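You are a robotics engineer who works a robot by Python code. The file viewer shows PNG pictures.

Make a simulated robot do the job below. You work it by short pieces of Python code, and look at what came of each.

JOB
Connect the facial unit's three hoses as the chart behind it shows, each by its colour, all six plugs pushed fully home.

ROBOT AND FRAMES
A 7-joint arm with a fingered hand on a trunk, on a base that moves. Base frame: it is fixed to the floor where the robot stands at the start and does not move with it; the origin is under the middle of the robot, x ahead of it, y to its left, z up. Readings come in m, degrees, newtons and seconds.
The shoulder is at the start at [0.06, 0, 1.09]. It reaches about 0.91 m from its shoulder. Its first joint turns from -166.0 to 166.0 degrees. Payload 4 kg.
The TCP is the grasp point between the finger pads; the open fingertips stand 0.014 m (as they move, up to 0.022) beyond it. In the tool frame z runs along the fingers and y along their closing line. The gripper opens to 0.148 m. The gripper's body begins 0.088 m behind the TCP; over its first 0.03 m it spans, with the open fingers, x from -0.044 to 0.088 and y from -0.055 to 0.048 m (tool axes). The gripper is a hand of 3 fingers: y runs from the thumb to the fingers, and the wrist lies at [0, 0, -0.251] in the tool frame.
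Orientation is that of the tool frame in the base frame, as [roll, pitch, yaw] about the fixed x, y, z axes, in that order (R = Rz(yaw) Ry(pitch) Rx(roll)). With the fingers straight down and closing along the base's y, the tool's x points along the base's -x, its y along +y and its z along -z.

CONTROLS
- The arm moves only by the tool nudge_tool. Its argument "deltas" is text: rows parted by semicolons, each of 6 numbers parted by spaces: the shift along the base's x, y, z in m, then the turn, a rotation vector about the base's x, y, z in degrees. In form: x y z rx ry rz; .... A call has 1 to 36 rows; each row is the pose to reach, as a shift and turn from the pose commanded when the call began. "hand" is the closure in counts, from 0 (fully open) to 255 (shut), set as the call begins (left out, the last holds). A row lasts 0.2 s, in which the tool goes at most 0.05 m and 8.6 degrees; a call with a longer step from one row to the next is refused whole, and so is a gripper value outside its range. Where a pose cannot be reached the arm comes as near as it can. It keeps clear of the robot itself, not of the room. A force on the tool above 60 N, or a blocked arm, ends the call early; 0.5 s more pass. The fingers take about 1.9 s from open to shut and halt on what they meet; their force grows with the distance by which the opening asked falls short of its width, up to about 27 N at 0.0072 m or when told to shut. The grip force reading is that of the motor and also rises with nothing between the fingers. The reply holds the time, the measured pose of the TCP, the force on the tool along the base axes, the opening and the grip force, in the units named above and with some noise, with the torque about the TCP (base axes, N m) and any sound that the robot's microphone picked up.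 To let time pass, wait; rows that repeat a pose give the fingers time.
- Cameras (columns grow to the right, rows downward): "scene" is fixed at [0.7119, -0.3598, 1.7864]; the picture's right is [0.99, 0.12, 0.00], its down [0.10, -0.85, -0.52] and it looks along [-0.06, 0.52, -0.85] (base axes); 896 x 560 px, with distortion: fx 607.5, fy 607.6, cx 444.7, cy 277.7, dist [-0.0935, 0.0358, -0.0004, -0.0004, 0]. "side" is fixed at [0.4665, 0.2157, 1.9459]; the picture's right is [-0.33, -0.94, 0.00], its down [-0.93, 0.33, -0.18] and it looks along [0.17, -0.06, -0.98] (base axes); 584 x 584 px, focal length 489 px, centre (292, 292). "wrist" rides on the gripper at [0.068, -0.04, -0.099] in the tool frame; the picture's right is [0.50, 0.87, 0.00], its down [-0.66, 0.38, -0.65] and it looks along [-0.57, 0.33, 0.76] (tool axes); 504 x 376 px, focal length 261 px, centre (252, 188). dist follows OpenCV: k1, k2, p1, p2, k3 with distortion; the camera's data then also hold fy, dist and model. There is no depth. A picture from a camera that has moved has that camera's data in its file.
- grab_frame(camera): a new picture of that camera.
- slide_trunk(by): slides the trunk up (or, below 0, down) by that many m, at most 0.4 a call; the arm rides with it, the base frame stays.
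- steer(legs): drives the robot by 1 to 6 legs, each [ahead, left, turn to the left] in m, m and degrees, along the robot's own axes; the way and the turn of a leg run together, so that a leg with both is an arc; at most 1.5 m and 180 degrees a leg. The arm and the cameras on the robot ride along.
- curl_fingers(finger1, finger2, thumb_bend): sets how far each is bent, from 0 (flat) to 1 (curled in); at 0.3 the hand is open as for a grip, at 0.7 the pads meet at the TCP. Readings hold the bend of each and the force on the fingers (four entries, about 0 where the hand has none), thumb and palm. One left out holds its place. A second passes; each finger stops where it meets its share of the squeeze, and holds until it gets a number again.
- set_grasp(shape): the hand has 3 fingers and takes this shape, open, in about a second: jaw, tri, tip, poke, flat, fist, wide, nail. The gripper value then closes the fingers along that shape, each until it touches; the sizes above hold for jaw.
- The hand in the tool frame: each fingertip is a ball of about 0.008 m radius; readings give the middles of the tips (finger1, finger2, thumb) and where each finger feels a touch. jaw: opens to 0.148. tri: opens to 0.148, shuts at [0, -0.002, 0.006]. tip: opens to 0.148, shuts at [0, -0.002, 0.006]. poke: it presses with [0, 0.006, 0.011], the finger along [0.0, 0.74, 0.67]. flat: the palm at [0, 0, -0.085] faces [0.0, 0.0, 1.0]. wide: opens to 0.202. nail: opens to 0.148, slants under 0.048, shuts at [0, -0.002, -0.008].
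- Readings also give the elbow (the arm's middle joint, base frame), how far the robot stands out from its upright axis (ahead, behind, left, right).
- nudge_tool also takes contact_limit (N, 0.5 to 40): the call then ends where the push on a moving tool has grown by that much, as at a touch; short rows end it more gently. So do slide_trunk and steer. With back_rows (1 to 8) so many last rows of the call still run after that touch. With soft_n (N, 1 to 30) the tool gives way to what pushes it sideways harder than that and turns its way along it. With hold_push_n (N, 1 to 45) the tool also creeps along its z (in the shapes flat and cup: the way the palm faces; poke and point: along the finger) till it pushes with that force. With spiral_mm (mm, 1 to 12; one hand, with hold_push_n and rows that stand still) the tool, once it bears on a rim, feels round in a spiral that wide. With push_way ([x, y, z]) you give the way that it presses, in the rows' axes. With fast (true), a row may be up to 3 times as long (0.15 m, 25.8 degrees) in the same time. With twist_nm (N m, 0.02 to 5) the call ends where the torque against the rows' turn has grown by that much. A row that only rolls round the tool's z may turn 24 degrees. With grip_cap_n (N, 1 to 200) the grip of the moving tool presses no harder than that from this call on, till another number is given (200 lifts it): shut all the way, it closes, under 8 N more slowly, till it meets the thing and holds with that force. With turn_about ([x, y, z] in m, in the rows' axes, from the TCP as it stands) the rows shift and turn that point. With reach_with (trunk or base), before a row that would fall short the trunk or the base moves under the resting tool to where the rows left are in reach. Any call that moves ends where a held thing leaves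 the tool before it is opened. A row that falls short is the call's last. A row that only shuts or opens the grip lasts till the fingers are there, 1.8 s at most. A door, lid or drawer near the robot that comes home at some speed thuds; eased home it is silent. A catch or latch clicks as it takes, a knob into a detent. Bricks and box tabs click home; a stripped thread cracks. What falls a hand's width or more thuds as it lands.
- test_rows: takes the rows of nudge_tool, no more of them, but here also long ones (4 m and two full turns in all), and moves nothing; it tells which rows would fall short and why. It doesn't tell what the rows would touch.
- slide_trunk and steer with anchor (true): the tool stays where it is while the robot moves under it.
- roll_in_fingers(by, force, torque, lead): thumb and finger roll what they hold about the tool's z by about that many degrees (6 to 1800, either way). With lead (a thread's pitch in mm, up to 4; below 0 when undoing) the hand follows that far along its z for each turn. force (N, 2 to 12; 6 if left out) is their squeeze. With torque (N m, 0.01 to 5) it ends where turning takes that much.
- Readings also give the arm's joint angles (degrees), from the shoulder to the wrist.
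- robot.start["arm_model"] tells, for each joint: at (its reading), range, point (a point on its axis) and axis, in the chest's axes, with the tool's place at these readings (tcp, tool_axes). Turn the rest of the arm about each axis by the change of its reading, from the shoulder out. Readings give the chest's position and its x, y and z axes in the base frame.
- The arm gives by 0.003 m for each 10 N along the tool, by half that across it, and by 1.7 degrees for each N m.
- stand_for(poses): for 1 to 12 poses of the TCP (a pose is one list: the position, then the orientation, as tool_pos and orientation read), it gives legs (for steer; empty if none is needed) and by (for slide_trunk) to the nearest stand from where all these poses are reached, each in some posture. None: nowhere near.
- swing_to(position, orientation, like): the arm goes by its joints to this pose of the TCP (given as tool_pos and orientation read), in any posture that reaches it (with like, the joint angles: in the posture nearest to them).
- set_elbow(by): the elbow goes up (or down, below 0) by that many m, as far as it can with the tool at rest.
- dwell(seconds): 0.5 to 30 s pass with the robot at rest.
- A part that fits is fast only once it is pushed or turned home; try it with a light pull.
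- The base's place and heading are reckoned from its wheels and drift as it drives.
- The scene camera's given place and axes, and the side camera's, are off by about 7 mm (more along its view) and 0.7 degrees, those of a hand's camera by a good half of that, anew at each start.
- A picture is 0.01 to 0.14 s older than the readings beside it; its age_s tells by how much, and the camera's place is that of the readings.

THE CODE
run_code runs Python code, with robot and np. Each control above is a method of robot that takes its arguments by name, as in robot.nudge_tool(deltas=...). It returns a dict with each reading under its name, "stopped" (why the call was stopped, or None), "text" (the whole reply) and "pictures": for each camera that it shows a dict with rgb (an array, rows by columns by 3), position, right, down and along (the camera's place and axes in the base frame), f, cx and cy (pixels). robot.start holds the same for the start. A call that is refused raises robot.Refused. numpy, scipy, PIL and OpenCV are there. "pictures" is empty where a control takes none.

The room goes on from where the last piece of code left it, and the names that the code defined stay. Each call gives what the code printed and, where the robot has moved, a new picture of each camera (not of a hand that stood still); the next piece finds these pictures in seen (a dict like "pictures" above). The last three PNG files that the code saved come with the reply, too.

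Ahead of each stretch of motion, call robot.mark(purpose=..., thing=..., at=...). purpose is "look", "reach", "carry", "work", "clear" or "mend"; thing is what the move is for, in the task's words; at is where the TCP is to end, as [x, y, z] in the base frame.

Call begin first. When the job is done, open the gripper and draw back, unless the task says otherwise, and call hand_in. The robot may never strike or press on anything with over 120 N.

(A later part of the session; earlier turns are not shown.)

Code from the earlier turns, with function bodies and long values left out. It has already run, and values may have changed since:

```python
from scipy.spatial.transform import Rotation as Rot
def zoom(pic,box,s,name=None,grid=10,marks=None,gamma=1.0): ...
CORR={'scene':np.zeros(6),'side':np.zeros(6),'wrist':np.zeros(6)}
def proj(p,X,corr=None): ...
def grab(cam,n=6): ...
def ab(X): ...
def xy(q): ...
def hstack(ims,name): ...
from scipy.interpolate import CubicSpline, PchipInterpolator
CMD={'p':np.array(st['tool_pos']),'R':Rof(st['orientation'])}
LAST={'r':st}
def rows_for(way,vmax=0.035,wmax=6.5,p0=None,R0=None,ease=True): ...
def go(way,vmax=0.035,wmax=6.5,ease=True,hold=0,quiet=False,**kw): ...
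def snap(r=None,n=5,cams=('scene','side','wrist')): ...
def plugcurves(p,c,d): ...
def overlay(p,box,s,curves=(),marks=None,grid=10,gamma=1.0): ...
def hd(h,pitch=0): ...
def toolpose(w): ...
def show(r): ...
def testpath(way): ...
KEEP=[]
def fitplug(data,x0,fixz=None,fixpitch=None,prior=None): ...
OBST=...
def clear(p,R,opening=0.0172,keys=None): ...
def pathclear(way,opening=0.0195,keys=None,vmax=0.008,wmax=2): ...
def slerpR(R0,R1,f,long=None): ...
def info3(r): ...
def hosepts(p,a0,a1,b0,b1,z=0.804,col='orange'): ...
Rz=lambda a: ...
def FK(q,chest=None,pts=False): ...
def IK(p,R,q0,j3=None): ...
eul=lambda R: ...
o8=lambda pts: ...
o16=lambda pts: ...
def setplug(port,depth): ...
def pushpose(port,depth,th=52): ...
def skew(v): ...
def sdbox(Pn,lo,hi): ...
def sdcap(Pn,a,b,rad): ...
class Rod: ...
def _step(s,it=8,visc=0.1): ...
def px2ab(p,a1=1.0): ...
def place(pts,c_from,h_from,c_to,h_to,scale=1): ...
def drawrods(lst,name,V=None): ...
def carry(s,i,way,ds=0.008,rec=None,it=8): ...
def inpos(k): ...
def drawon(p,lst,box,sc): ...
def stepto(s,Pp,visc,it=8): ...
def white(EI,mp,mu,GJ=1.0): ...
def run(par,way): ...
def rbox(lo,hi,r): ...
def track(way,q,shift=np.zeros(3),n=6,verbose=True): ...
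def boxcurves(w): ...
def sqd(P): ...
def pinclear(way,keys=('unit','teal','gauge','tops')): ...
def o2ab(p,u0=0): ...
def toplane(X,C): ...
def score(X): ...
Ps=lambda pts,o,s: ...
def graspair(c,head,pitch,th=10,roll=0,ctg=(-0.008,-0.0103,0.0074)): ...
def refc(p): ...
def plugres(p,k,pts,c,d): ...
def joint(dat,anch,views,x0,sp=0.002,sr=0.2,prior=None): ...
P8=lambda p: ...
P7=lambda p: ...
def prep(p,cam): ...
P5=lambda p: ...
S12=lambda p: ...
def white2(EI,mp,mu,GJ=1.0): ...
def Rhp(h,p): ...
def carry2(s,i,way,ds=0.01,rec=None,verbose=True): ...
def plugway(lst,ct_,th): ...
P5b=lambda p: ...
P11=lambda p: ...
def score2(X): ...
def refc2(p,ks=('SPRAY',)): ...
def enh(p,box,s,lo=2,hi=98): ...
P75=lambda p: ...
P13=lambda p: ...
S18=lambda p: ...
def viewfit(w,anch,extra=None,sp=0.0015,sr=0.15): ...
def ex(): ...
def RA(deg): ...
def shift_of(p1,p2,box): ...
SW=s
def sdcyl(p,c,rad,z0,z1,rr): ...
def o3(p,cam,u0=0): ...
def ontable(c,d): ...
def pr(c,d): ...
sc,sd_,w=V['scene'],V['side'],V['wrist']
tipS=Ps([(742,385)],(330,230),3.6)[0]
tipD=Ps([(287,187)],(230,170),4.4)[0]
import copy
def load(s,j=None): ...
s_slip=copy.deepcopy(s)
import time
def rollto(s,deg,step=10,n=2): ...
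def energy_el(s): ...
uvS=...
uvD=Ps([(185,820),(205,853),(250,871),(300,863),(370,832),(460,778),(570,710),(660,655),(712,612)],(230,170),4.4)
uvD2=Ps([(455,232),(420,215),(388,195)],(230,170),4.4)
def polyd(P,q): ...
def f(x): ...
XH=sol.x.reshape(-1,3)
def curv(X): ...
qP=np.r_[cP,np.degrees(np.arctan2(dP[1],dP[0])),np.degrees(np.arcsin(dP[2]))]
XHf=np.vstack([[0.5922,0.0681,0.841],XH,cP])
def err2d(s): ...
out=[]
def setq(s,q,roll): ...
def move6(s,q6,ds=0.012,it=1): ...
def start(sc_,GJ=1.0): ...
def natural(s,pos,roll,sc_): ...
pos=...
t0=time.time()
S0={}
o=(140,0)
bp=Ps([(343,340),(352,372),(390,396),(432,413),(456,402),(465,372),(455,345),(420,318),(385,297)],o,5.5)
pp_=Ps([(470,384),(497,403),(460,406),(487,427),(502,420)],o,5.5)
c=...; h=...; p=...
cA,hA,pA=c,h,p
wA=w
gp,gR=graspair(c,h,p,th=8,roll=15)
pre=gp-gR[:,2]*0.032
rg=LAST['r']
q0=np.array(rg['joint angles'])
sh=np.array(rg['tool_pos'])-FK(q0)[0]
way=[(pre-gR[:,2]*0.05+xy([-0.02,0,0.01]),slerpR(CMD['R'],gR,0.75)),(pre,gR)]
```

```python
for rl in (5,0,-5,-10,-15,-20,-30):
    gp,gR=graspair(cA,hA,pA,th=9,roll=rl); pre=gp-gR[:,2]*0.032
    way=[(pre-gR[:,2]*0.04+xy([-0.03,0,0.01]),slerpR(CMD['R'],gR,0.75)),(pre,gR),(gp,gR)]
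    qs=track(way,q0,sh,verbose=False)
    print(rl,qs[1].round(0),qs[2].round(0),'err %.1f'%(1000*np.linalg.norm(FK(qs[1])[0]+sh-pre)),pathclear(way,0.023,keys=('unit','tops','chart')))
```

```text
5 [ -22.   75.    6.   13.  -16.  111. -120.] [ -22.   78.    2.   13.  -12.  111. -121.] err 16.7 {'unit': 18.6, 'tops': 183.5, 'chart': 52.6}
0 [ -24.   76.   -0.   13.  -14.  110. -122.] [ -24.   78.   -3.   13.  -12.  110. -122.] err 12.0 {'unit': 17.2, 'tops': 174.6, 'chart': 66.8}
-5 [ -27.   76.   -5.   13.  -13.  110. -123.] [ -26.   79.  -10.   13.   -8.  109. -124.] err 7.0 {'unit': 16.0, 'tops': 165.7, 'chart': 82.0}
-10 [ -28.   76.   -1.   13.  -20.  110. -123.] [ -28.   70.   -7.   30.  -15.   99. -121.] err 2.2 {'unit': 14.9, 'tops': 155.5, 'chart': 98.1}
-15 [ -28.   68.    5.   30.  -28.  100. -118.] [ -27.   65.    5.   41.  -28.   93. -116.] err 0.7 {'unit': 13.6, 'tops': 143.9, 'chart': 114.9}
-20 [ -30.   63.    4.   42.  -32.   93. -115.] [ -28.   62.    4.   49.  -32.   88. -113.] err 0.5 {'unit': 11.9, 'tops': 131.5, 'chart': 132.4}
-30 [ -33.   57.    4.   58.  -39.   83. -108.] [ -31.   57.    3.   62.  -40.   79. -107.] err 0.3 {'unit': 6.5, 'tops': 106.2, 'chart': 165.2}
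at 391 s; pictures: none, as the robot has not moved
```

```python
def polyobst(X,r):
    X=np.array(X); a=X[:-1]; e=X[1:]-a
    def f(P):
        t=np.clip(((P[:,None]-a[None])*e[None]).sum(2)/(e*e).sum(1)[None],0,1)
        return np.linalg.norm(P[:,None]-(a[None]+t[:,:,None]*e[None]),axis=2).min(1)-r
    return f
OBST['wh']=polyobst(XH,0.003); dA=hd(hA,pA); OBST['wp']=polyobst([ab(cA-dA*0.009),ab(cA+dA*0.009)],0.0071)
gp,gR=graspair(cA,hA,pA,th=9,roll=-15,ctg=(-0.008,-0.0110,0.006)); pre=gp-gR[:,2]*0.030
way=[(pre-gR[:,2]*0.04+xy([-0.03,0,0.01]),slerpR(CMD['R'],gR,0.75)),(pre,gR)]
print(pathclear(way,(0.688,0.688,0.58),keys=('unit','tops','chart','wh','wp')))
print(pathclear(way+[(gp,gR)],(0.688,0.688,0.58),keys=('unit','tops','chart','wh','wp')))
print(testpath(way+[(gp,gR)]))
```

```text
{'unit': 95.5, 'tops': 107.2, 'chart': -311.5, 'wh': 109.3, 'wp': 106.1}
{'unit': 76.9, 'tops': 105.3, 'chart': -311.5, 'wh': 80.1, 'wp': 76.6}
every row is in reach
at 391 s; pictures: scene, wrist, side
```

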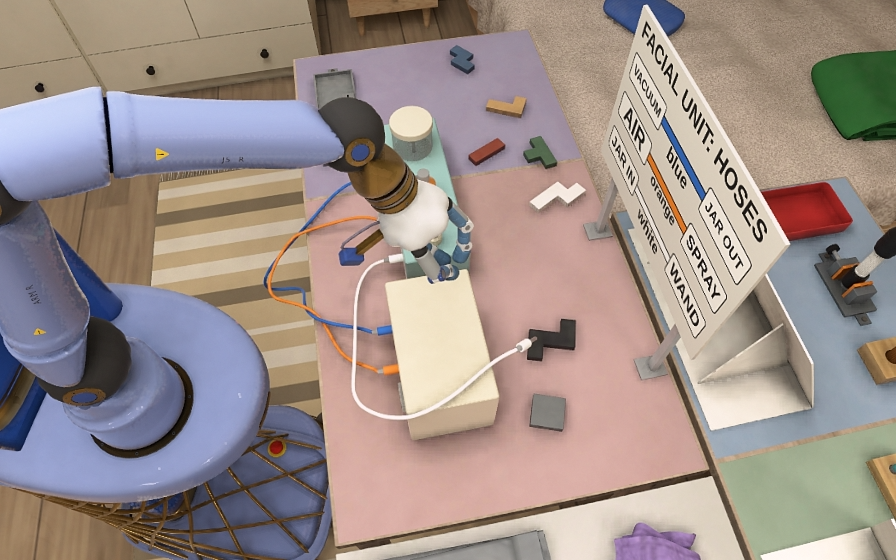

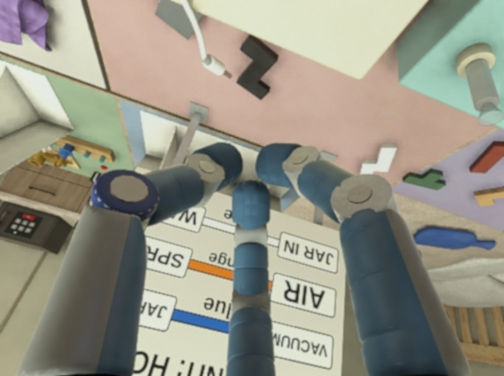

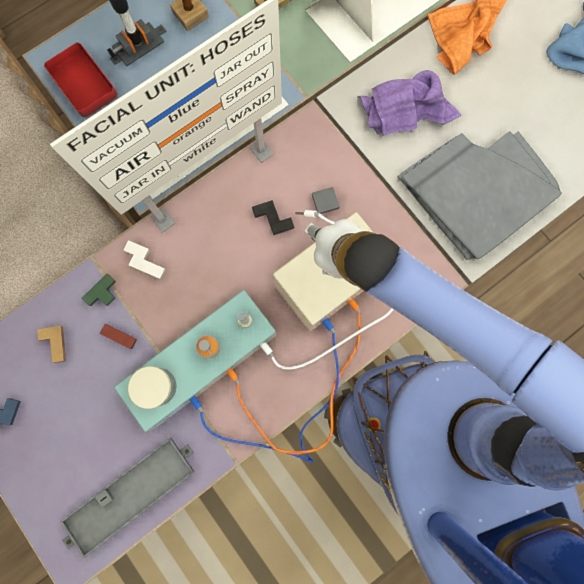

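```python
OP=(0.0119,0.0119,0.030)
print(pathclear(way,OP,keys=('unit','tops','chart','wh','wp')))
print(pathclear(way+[(gp,gR)],OP,keys=('unit','tops','chart','wh','wp')))
print(clear(gp,gR,OP,keys=('unit','wh','wp')))
print(len(rows_for(way,0.025,6)))
```

```text
{'unit': 40.4, 'tops': 143.3, 'chart': 118.1, 'wh': 20.9, 'wp': 19.2}
{'unit': 18.6, 'tops': 142.8, 'chart': 118.2, 'wh': 6.1, 'wp': 1.9}
{'unit': 18.6, 'wh': 6.1, 'wp': 1.9}
14
at 391 s; pictures: none, as the robot has not moved
```

```python
robot.mark(purpose='mend',thing='second plug of the white hose, which slipped out',at=[float(v) for v in gp])
r=robot.curl_fingers(thumb_bend=0.58); LAST['r']=r
r=go(way,vmax=0.025,wmax=6,hold=1)
V=snap(n=4); w=V['wrist']
T1,R1=toolpose(w)
overlay(w,(150,60,330,240),5.2,plugcurves(w,cA,dA)).save('a.png')
ims=[]
for k in ('scene','side'):
    u,v=np.round(proj(V[k],cA)); hh=40 if k=='scene' else 32; print(k,'origin',u-hh,v-hh)
    ims.append(overlay(V[k],(u-hh,v-hh,u+hh,v+hh),400/hh,plugcurves(V[k],cA,dA)))
hstack(ims,'b.png')
print('plug in tool',R1.T@(cA-T1),R1.T@dA)
```

```text
t: 394.7 | tool_pos: [0.7732, 0.0748, 0.9556] | orientation: [-166.2, -27.9, -124.8] | contact_force: [-0.3, -0.4, -0.4] | torque: [0.01, 0.03, -0.02] | finger_gap: 0.0241 | gripper_force: 0.1 | bend: [0.68, 0.68, 0.57] | finger forces: [0.1, 0.0, 0.0, 0.0, 0.0, 0.0] | fingertips: [[0.0096, 0.0057, 0.0062], [-0.0094, 0.0065, 0.005], [0.0005, -0.0316, 0.0056]] | joint angles: [-28.0, 67.6, 5.6, 32.4, -29.4, 99.5, -117.5]
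TCP ab [ 0.7596 -0.1625  0.9556] F ab [-0.4069 -0.2906 -0.4   ]
scene origin 485.0 304.0
side origin 278.0 181.0
plug in tool [-0.0094 -0.0129  0.0365] [-0.9883  0.0011  0.1523]
at 395 s; pictures: scene, wrist, side, a.png, b.png
```

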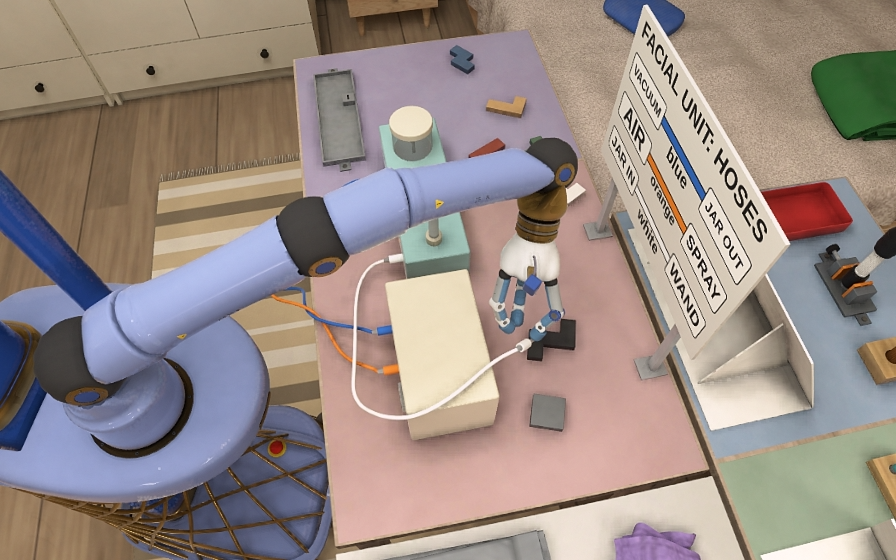

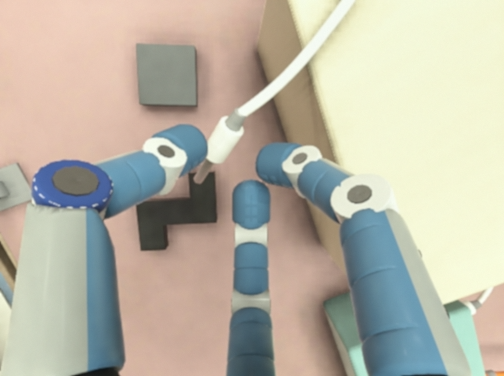

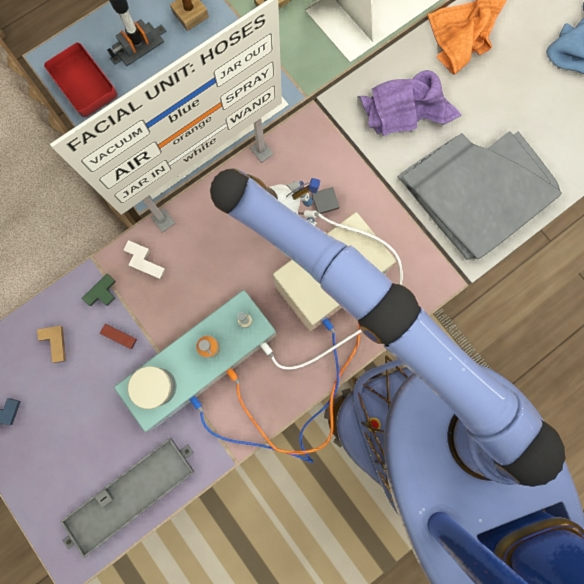

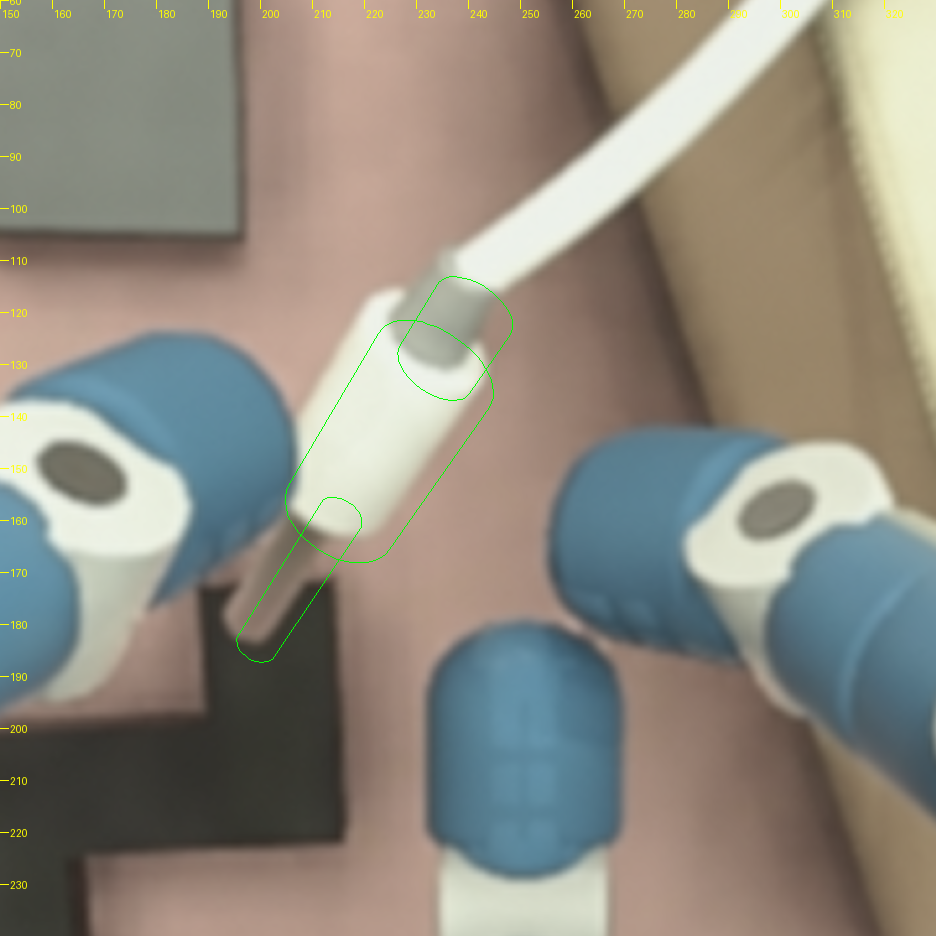

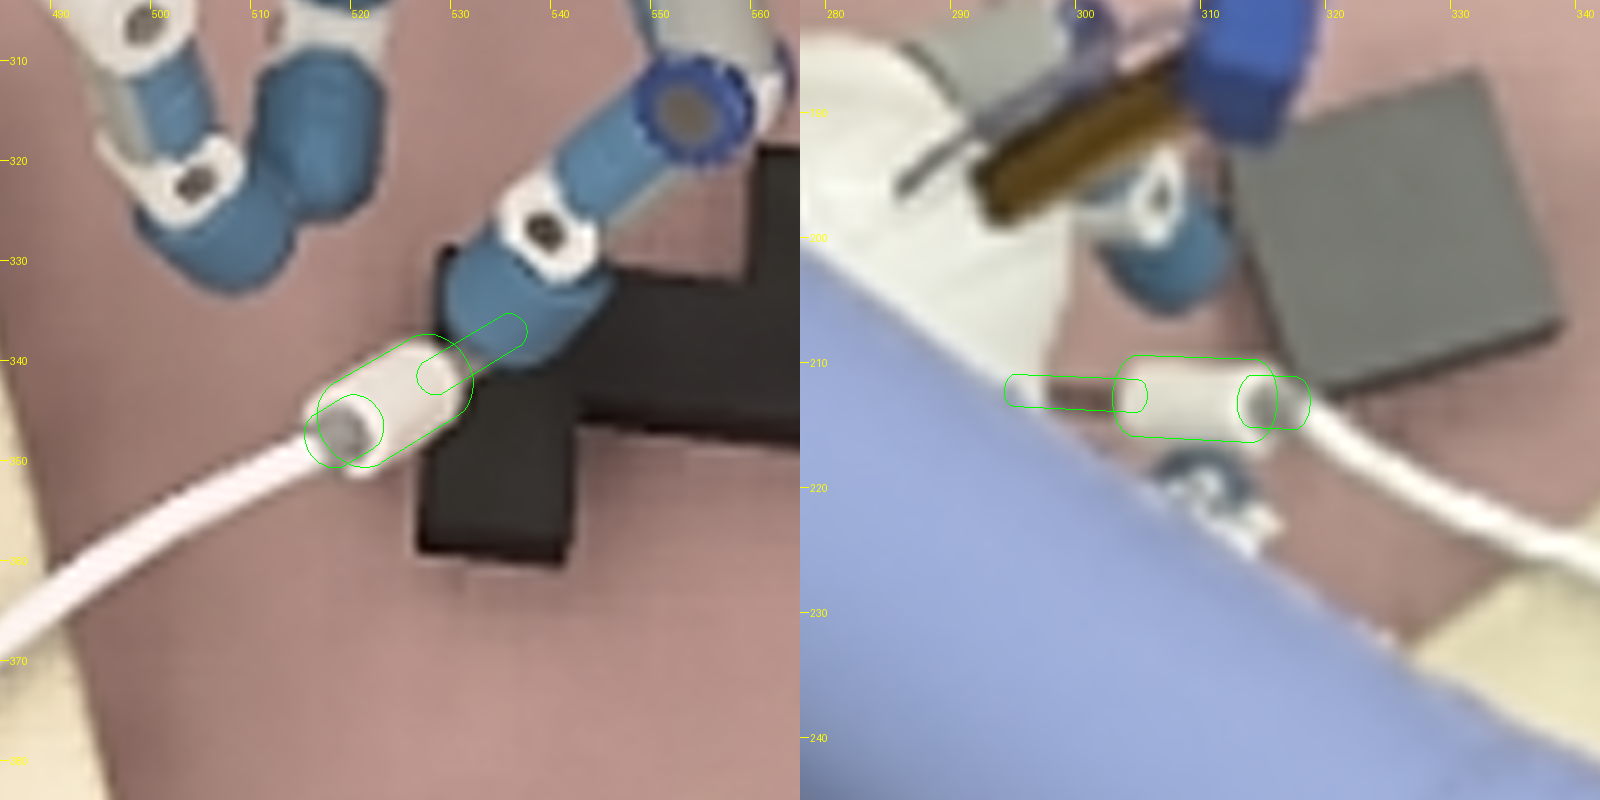

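```python
o=(150,60); wB=w; VB=V
bpB=Ps([(368,302),(335,358),(300,420),(292,505),(320,528),(360,538),(385,520),(430,455),(485,378)],o,5.2)
ppB=Ps([(275,535),(232,600),(305,560),(275,622),(248,641),(226,622)],o,5.2)
datA=[(wA,'b',bp),(wA,'p',pp_),(sc,'t',[tipS]),(sd_,'t',[tipD]),(sc,'c',Ps([(701,411)],(330,230),3.6)),(sd_,'c',Ps([(349,189)],(230,170),4.4))]
rB=LAST['r']; tips=np.array(rB['fingertips'])
c,h,p=joint(datA+[(wB,'b',bpB),(wB,'p',ppB)],[],[wA,wB],qP,sp=0.0015,sr=0.2)
T1,R1=toolpose(wB); print('plug in tool',R1.T@(c-T1),R1.T@hd(h,p))
overlay(wB,(150,60,330,240),5.2,plugcurves(wB,c,hd(h,p))).save('a.png')
def ballc(pic,X,r=0.0085):
    u=proj(pic,X); C=np.array(pic['position']); rr=r*pic['f']/np.linalg.norm(X-C); t=np.linspace(0,2*np.pi,30); return u+rr*np.c_[np.cos(t),np.sin(t)]
ims=[]
for k in ('scene','side'):
    u,v=np.round(proj(V[k],cA)); hh=40 if k=='scene' else 32
    ims.append(overlay(V[k],(u-hh,v-hh,u+hh,v+hh),400/hh,plugcurves(V[k],c,hd(h,p))+[ballc(V[k],T1+R1@t) for t in tips]))
hstack(ims,'b.png')
```

```text
plug [  0.7658  -0.1844   0.9254  34.7065 -36.2333] sd [0.0004 0.0004 0.001  0.39   0.5079] rms 0.82
view [ 0.3208  0.9743 -0.7129] [0.0854 0.0333 0.0671]
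view [ 0.1459  2.6853 -1.1796] [0.1196 0.0764 0.0473]
plug in tool [-0.0064 -0.0154  0.0364] [-0.9882 -0.0067  0.1527]
at 395 s; pictures: a.png, b.png
```

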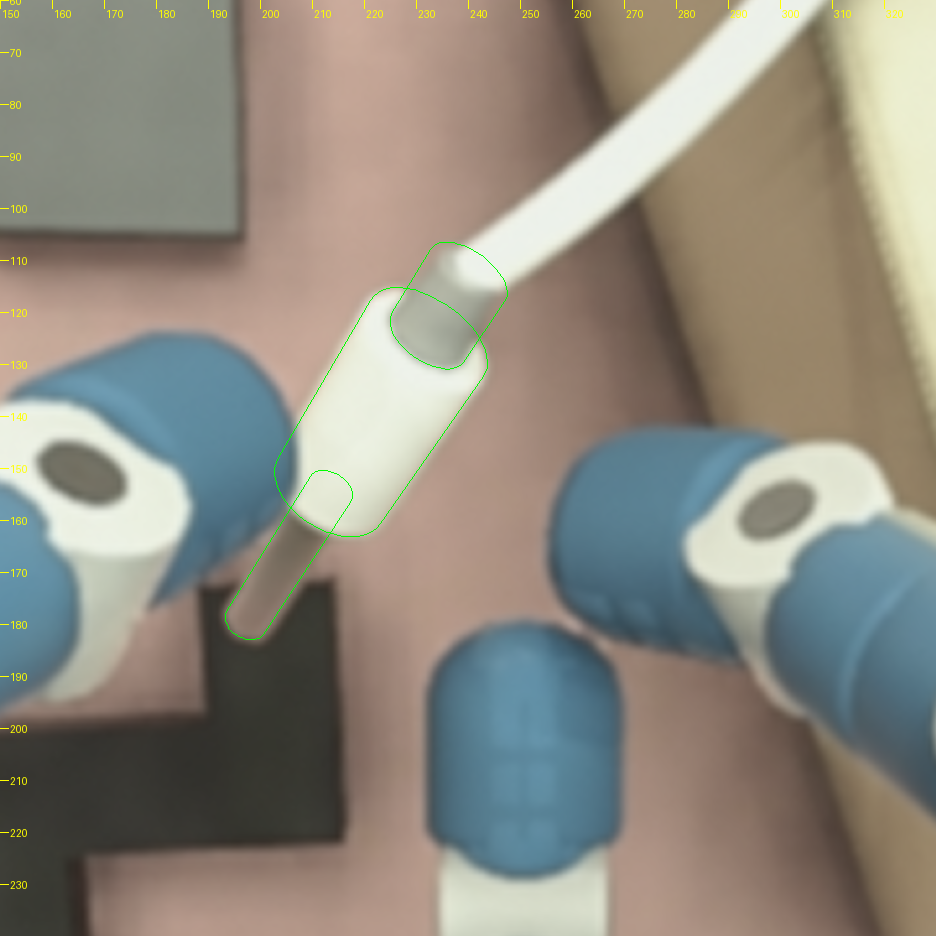

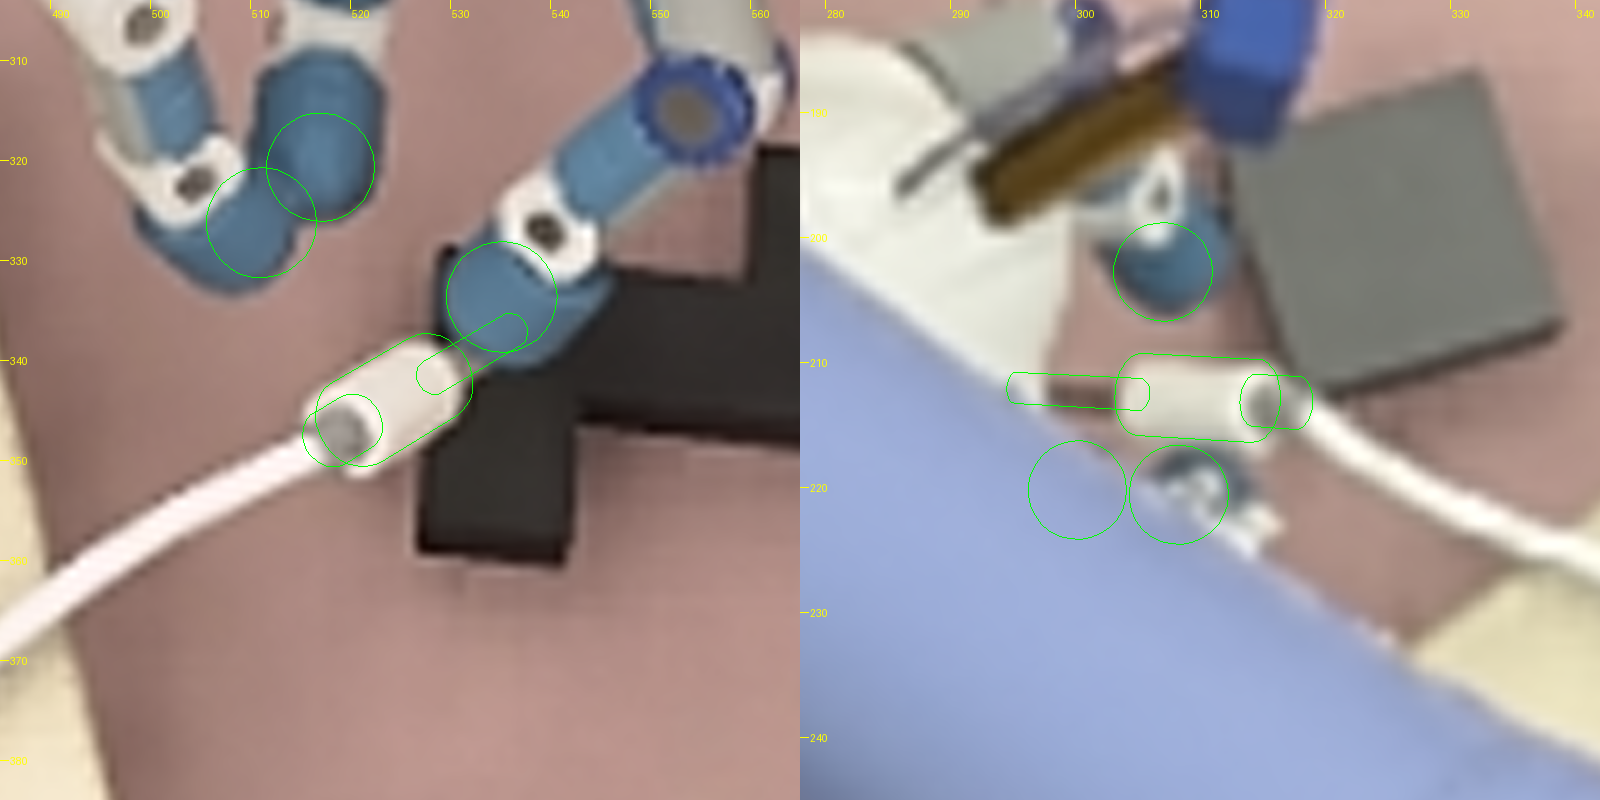

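```python
cB,hB,pB=c,h,p
cur=R1.T@(c-T1); tgt=np.array([-0.008,-0.0112,0.0063]); dlt=R1@(cur-tgt)
p0=CMD['p'].copy(); R0=CMD['R'].copy(); zt=R0[:,2]; lat=dlt-zt*(dlt@zt)
way=[(p0+lat+zt*0.011,R0),(p0+dlt,R0)]
r=go(way,vmax=0.005,wmax=2,hold=1)
V=snap(n=4); w=V['wrist']; T1,R1=toolpose(w); tips=np.array(r['fingertips'])
overlay(w,(170,90,330,240),6,plugcurves(w,T1+R1@tgt,R1@np.array([-0.9882,-0.0067,0.1527]))).save('a.png')
ims=[]
CORR[id(w)]=CORR[id(wB)].copy(); KEEP.append(w); T1,R1=toolpose(w); print(R1.T@(cB-T1))
for k in ('scene','side'):
    u,v=np.round(proj(V[k],cA)); hh=40 if k=='scene' else 32
    ims.append(overlay(V[k],(u-hh,v-hh,u+hh,v+hh),400/hh,plugcurves(V[k],cB,hd(hB,pB))+[ballc(V[k],T1+R1@t) for t in tips]))
hstack(ims,'b.png')
```

```text
t: 396.8 | tool_pos: [0.7742, 0.0554, 0.9322] | orientation: [-166.2, -27.8, -124.9] | contact_force: [0.6, 0.6, 0.3] | torque: [0.02, 0.0, 0.0] | finger_gap: 0.0241 | gripper_force: 0.0 | bend: [0.68, 0.68, 0.57] | finger forces: [0.1, 0.1, 0.1, 0.0, 0.1, 0.0] | fingertips: [[0.0096, 0.0057, 0.0062], [-0.0094, 0.0065, 0.005], [0.0005, -0.0316, 0.0056]] | joint angles: [-26.2, 65.4, 5.5, 41.2, -29.5, 93.0, -115.7]
TCP ab [ 0.7547 -0.1813  0.9322] F ab [0.7533 0.3905 0.3   ]
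[-0.0073 -0.0107  0.0059]
at 397 s; pictures: scene, wrist, side, a.png, b.png
```

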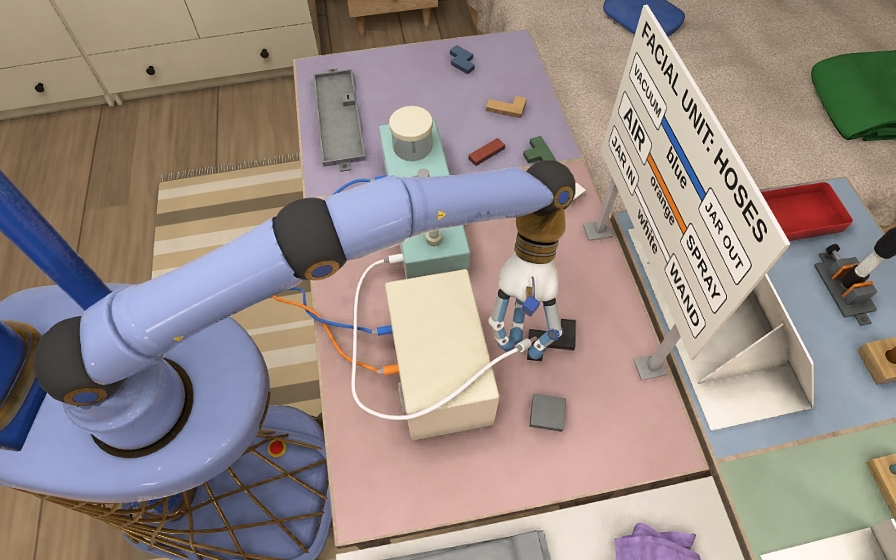

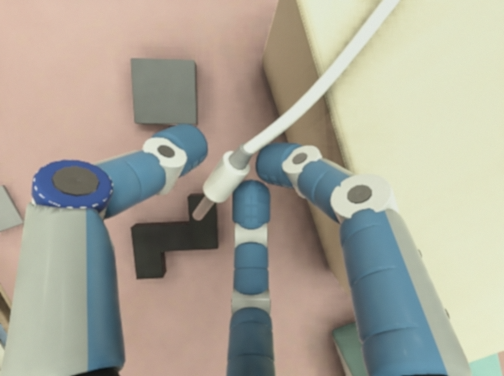

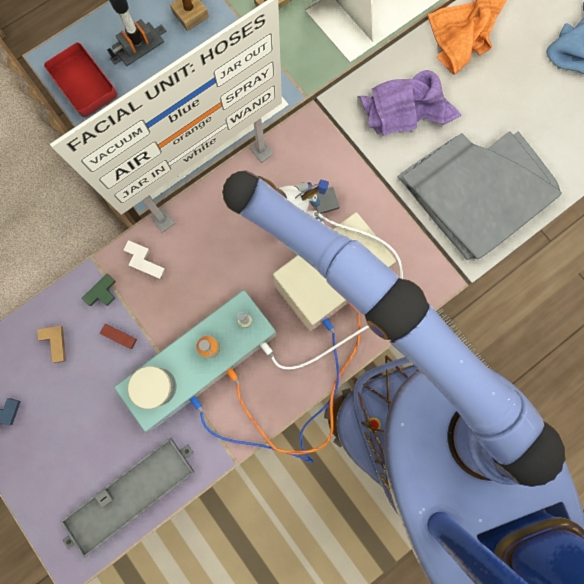

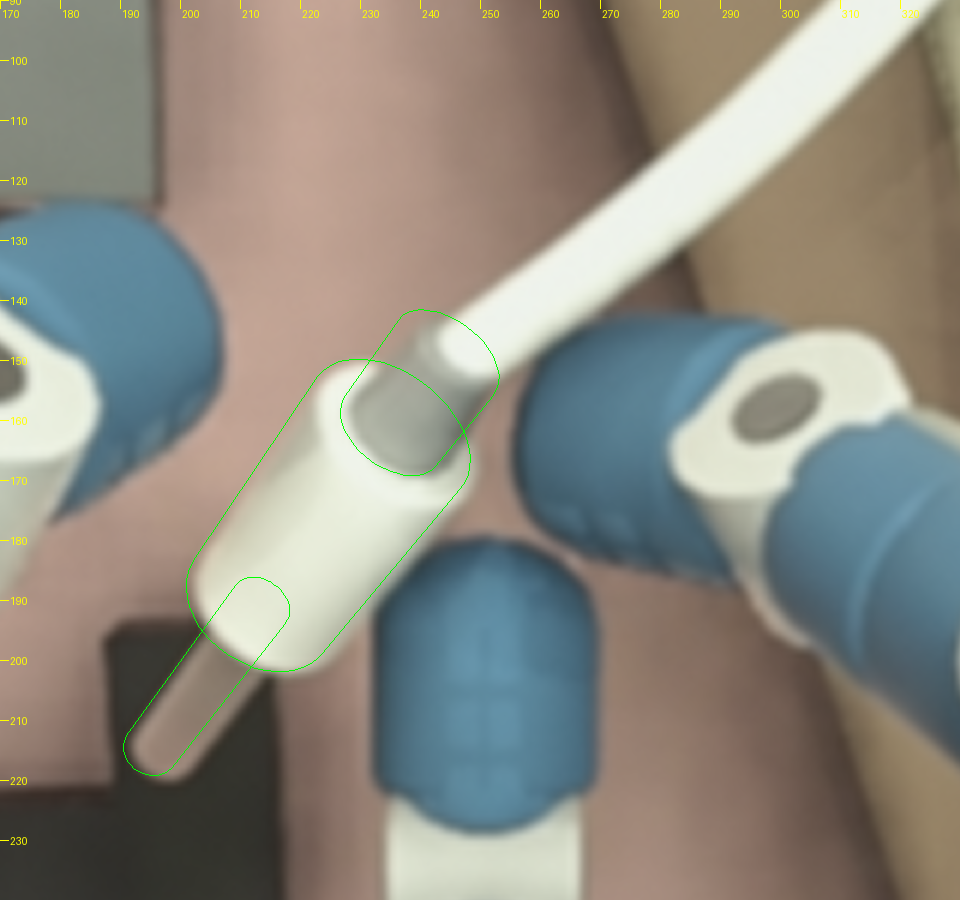

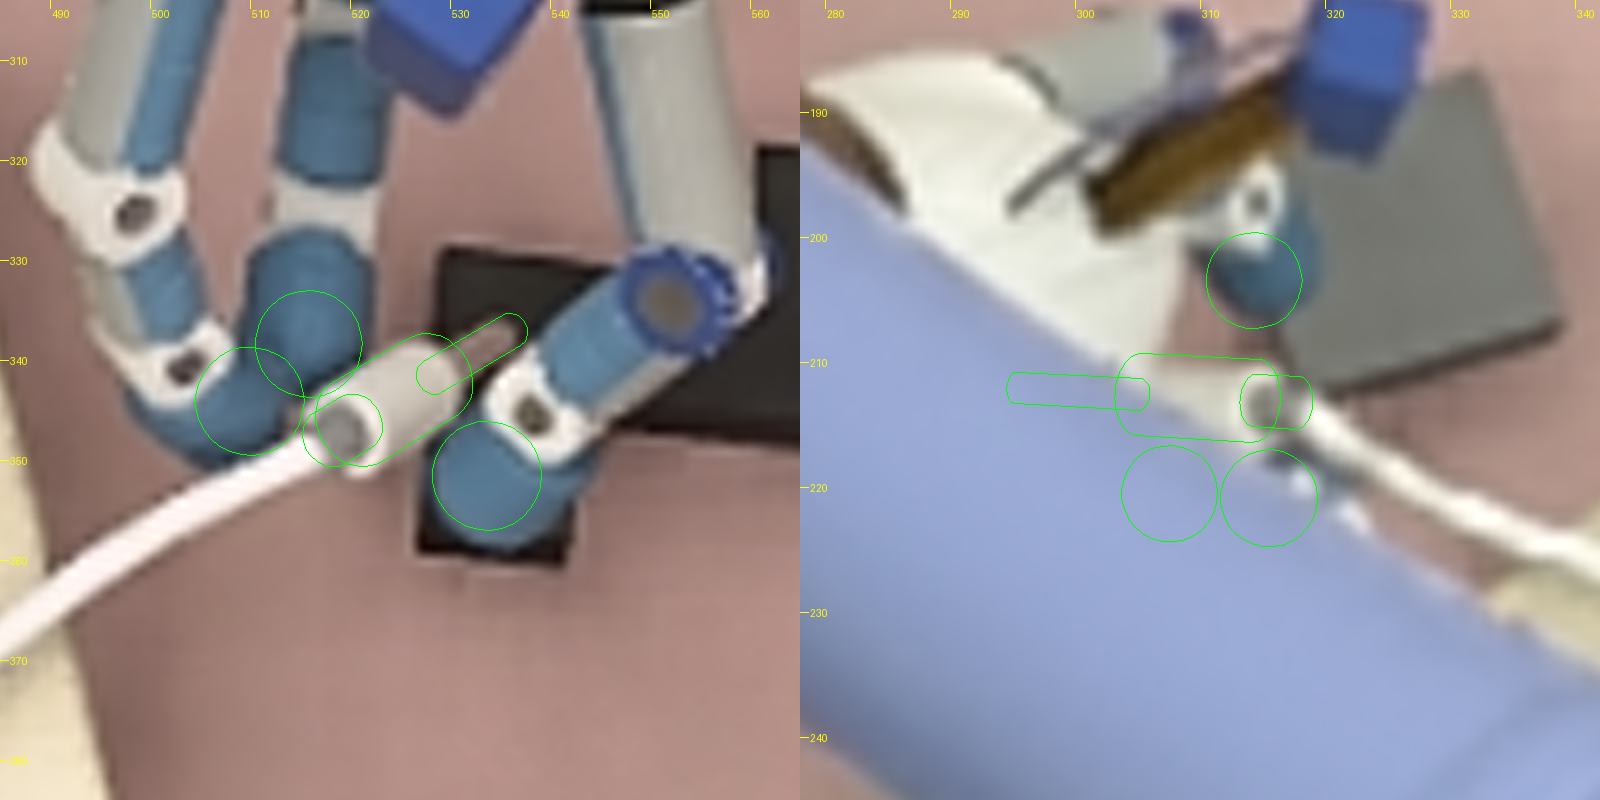

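```python
wfree=w; Vfree=V
r=robot.curl_fingers(thumb_bend=0.683); LAST['r']=r; show(r); info3(r)
```

```text
t: 398.1 | tool_pos: [0.7742, 0.0555, 0.9322] | orientation: [-166.2, -27.8, -124.9] | contact_force: [0.0, -0.1, -0.4] | mean force: [0.3, -0.07, -0.05] | torque: [0.0, -0.02, -0.01] | finger_gap: 0.0093 | gripper_force: 17.7 | bend: [0.67, 0.66, 0.68] | finger forces: [5.7, 11.0, 0.0, 0.1, 18.9, 0.0] | fingertips: [[0.0109, 0.0092, 0.0047], [-0.0107, 0.0102, 0.007], [-0.0004, -0.0129, 0.0058]] | touch: [[0.0103, 0.0034, 0.0056], [-0.0089, 0.0063, 0.008], [0.0008, -0.009, 0.0067]] | joint angles: [-26.2, 65.4, 5.5, 41.2, -29.5, 93.0, -115.7]
TCP ab [ 0.7547 -0.1812  0.9322] F ab [ 0.2648 -0.1574 -0.05  ]
0 tip [ 0.7398 -0.1828  0.9313] touch [ 0.744  -0.187   0.9315] touch-tip tool [-0.6 -5.8  0.9] up 0.2
1 tip [ 0.7538 -0.1715  0.919 ] touch [ 0.755  -0.1757  0.9198] touch-tip tool [ 1.8 -3.9  1. ] up 0.8
2 tip [ 0.7625 -0.1927  0.9298] touch [ 0.7589 -0.1911  0.9287] touch-tip tool [1.2 3.9 0.9] up -1.0
at 398 s; pictures: scene, wrist, side
```

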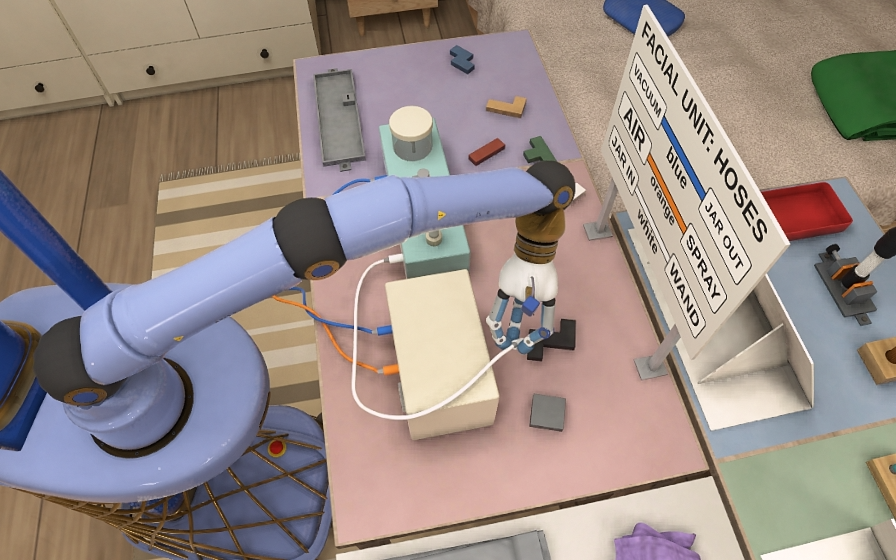

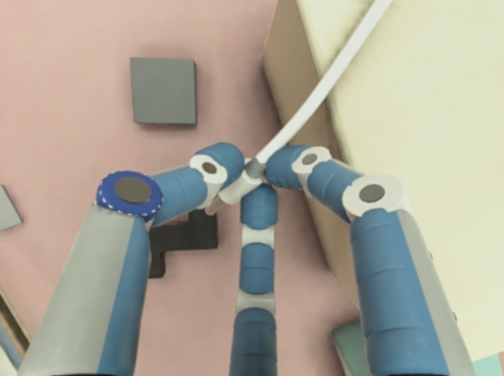

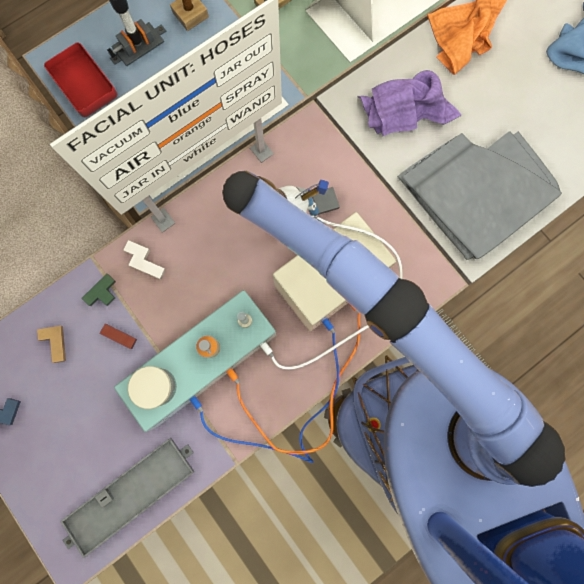

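```python
wg=prep(seen['wrist'],'wrist')
for i in range(2):
    r=robot.dwell(seconds=0.6); LAST['r']=r; print(r['t'],r['finger forces'],r['fingertips'],r['touch'],r['torque'],r['mean force'])
wg2=grab('wrist',1)
hstack([zoom(wg,(190,120,310,230),7),zoom(wg2,(190,120,310,230),7)],'a.png')
print(shift_of(wg,wg2,(225,175,245,205)))
```

```text
398.8 [5.8, 11.0, 0.0, 0.0, 19.0, 0.1] [[0.0112, 0.0084, 0.0051], [-0.0095, 0.01, 0.0068], [-0.0004, -0.0129, 0.0058]] [[0.0096, 0.0035, 0.0044], [-0.0088, 0.0051, 0.0087], [0.001, -0.0086, 0.0069]] [-0.01, 0.02, -0.02] [0.15, 0.0, -0.12]
399.4 [5.8, 11.0, 0.0, 0.0, 18.9, 0.0] [[0.0112, 0.0084, 0.0051], [-0.0095, 0.01, 0.0068], [-0.0004, -0.0129, 0.0058]] [[0.0103, 0.003, 0.0053], [-0.0086, 0.0052, 0.0081], [0.0002, -0.0089, 0.0069]] [0.0, 0.0, 0.03] [0.49, 0.24, -0.09]
[-0.41 -0.7 ]
at 399 s; pictures: scene, wrist, side, a.png
```

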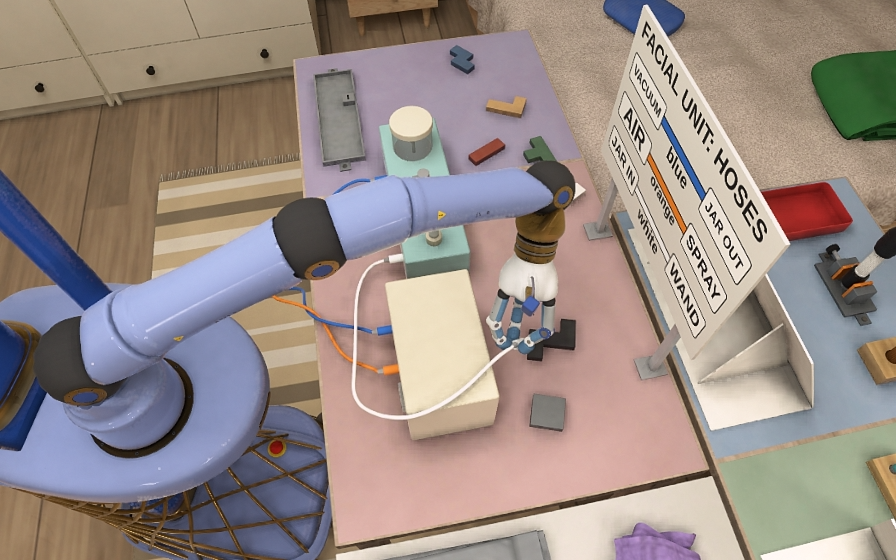

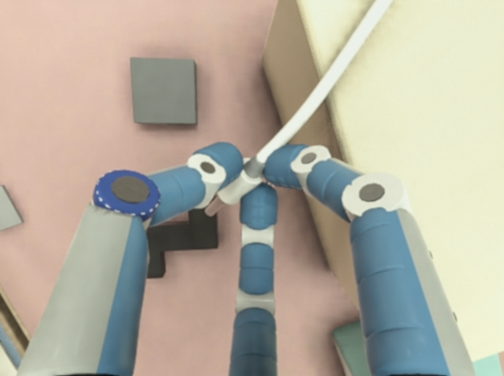

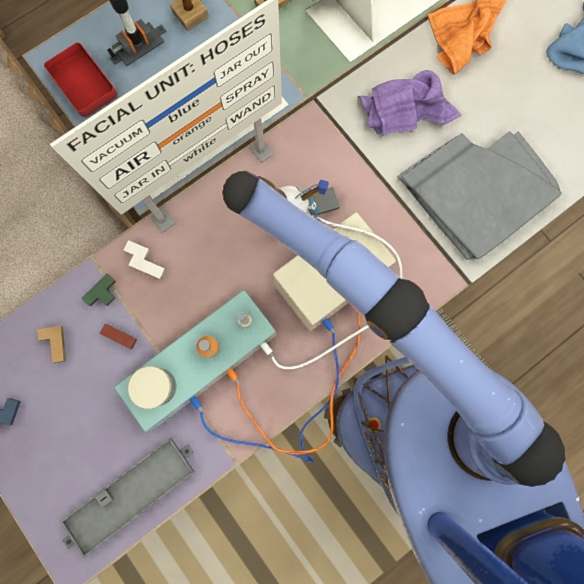

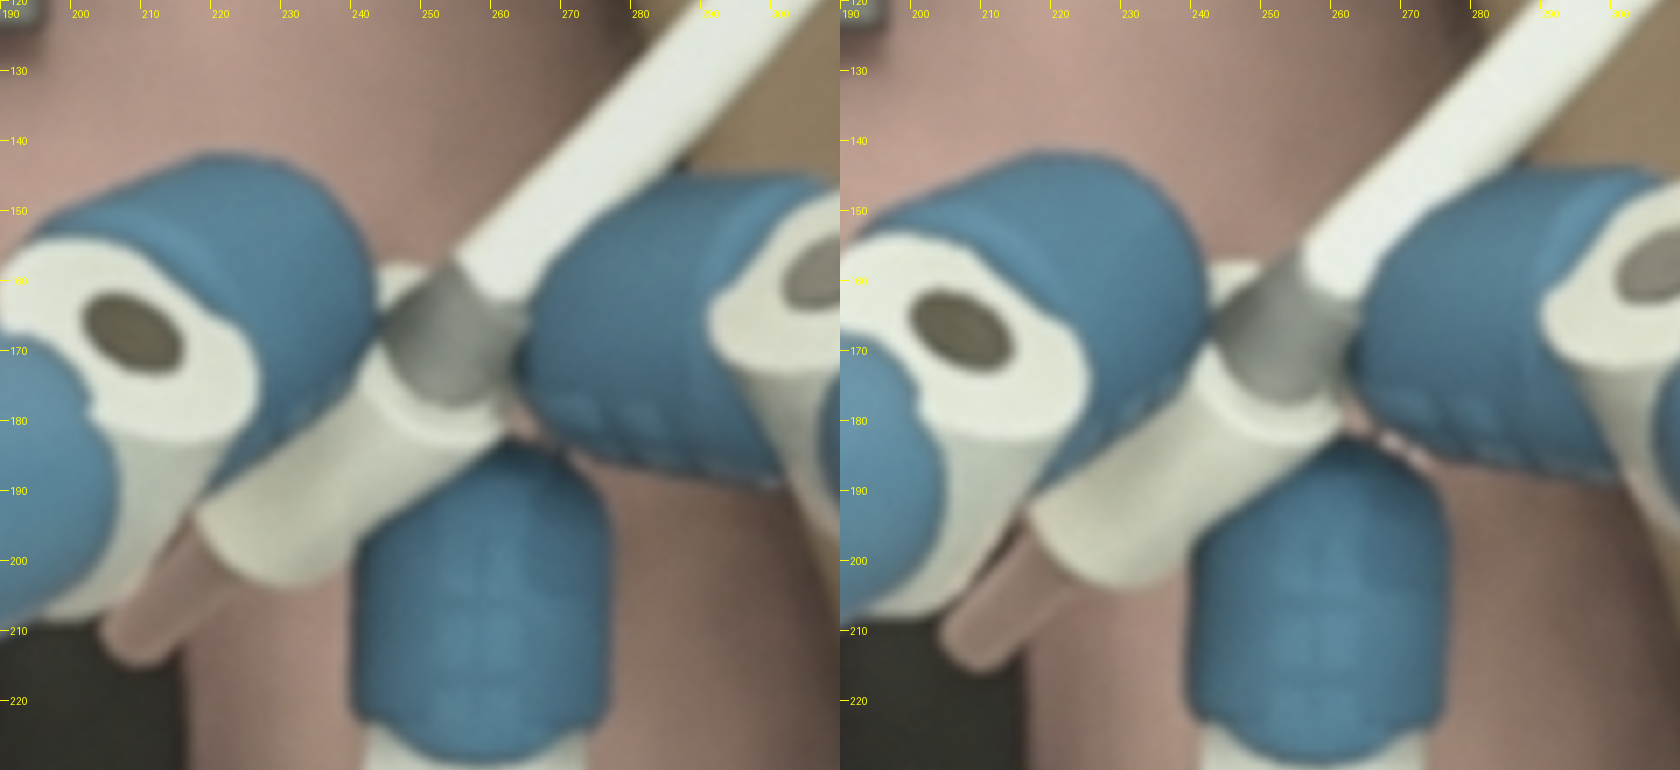

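```python
o=(190,120)
bp=Ps([(195,515),(215,555),(255,582),(300,588),(345,560),(400,265),(505,425)],o,7)
pp_=Ps([(180,540),(110,615),(235,590),(175,650),(140,667),(103,640)],o,7)
T1,R1=toolpose(wg)
def pr(c,d):
    c_=R1.T@(c-T1); d_=R1.T@d
    P=lambda x:(c_+d_*(x-c_[0])/d_[0])
    return np.array([(P(-0.0045)[1]+0.0017)/0.0004])
c,h,p=fitplug([(wg,'b',bp),(wg,'p',pp_)],np.r_[ab(T1+R1@np.array([-0.008,-0.002,0.008])),30,-40],prior=pr)
print(R1.T@(c-T1),R1.T@hd(h,p))
overlay(wg,(190,120,310,230),7,plugcurves(wg,c,hd(h,p))).save('a.png')
```

```text
plug [  0.76    -0.1817   0.9219  29.6691 -42.0567] sd [0.0002 0.0002 0.0011 0.4326 0.6773] res [-0.2  0.1 -0.1 -0.  -0.1 -0.2 -0.   0.8  0.3  0.3  0.9 -0.1  0.1 -0. ]
[-0.0085 -0.0019  0.0084] [-0.9635 -0.0374  0.2652]
at 399 s; pictures: a.png
```

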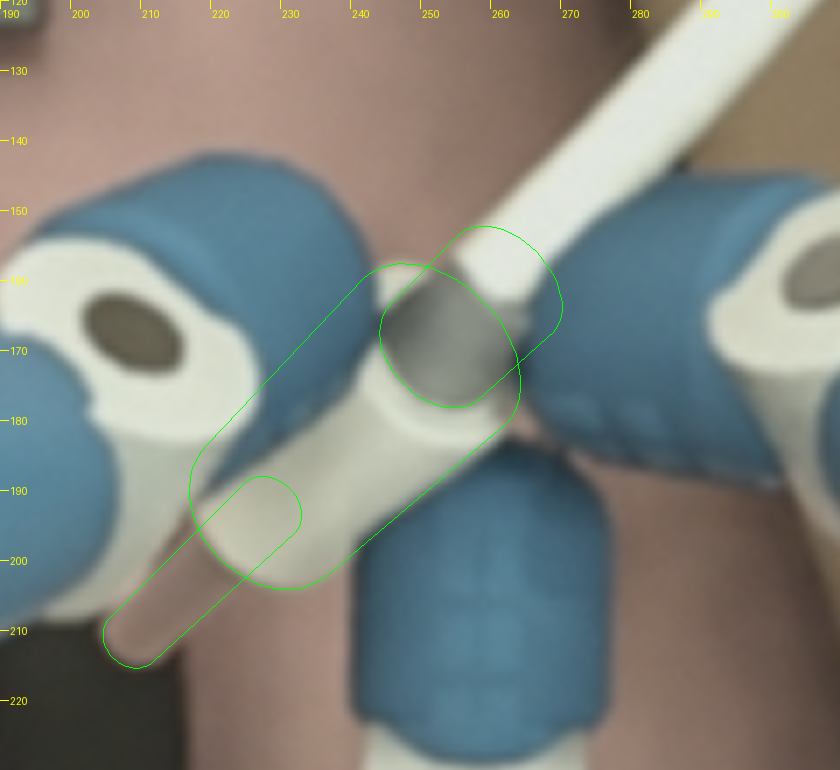

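```python
wa=grab('wrist',4)
r=robot.dwell(seconds=3); LAST['r']=r; print(r['t'],r['finger forces'],r['fingertips'],r['touch'],r['torque'],r['mean force'])
wb=grab('wrist',4)
for nm,bx in (('rear face',(243,160,260,184)),('nose',(218,192,240,208)),('pin tip',(203,205,216,219)),('thumb',(198,156,222,178)),('f1',(288,150,312,178)),('f2',(243,205,278,232)),('square',(125,50,205,130))):
    print(nm,shift_of(wa,wb,bx))
```

```text
402.4 [5.9, 10.9, 0.1, 0.0, 19.1, 0.0] [[0.0112, 0.0084, 0.0051], [-0.0095, 0.01, 0.0068], [-0.0004, -0.0129, 0.0058]] [[0.0098, 0.0026, 0.0046], [-0.0095, 0.0049, 0.0082], [-0.0001, -0.0091, 0.0071]] [-0.01, 0.04, 0.0] [0.18, 0.39, 0.19]
rear face [-0.01  0.  ]
nose [-0.02 -0.01]
pin tip [ 0.04 -0.02]
thumb [-0.01  0.  ]
f1 [ 0. -0.]
f2 [-0.01 -0.01]
square [-0.01 -0.01]
at 402 s; pictures: scene, wrist, side
```

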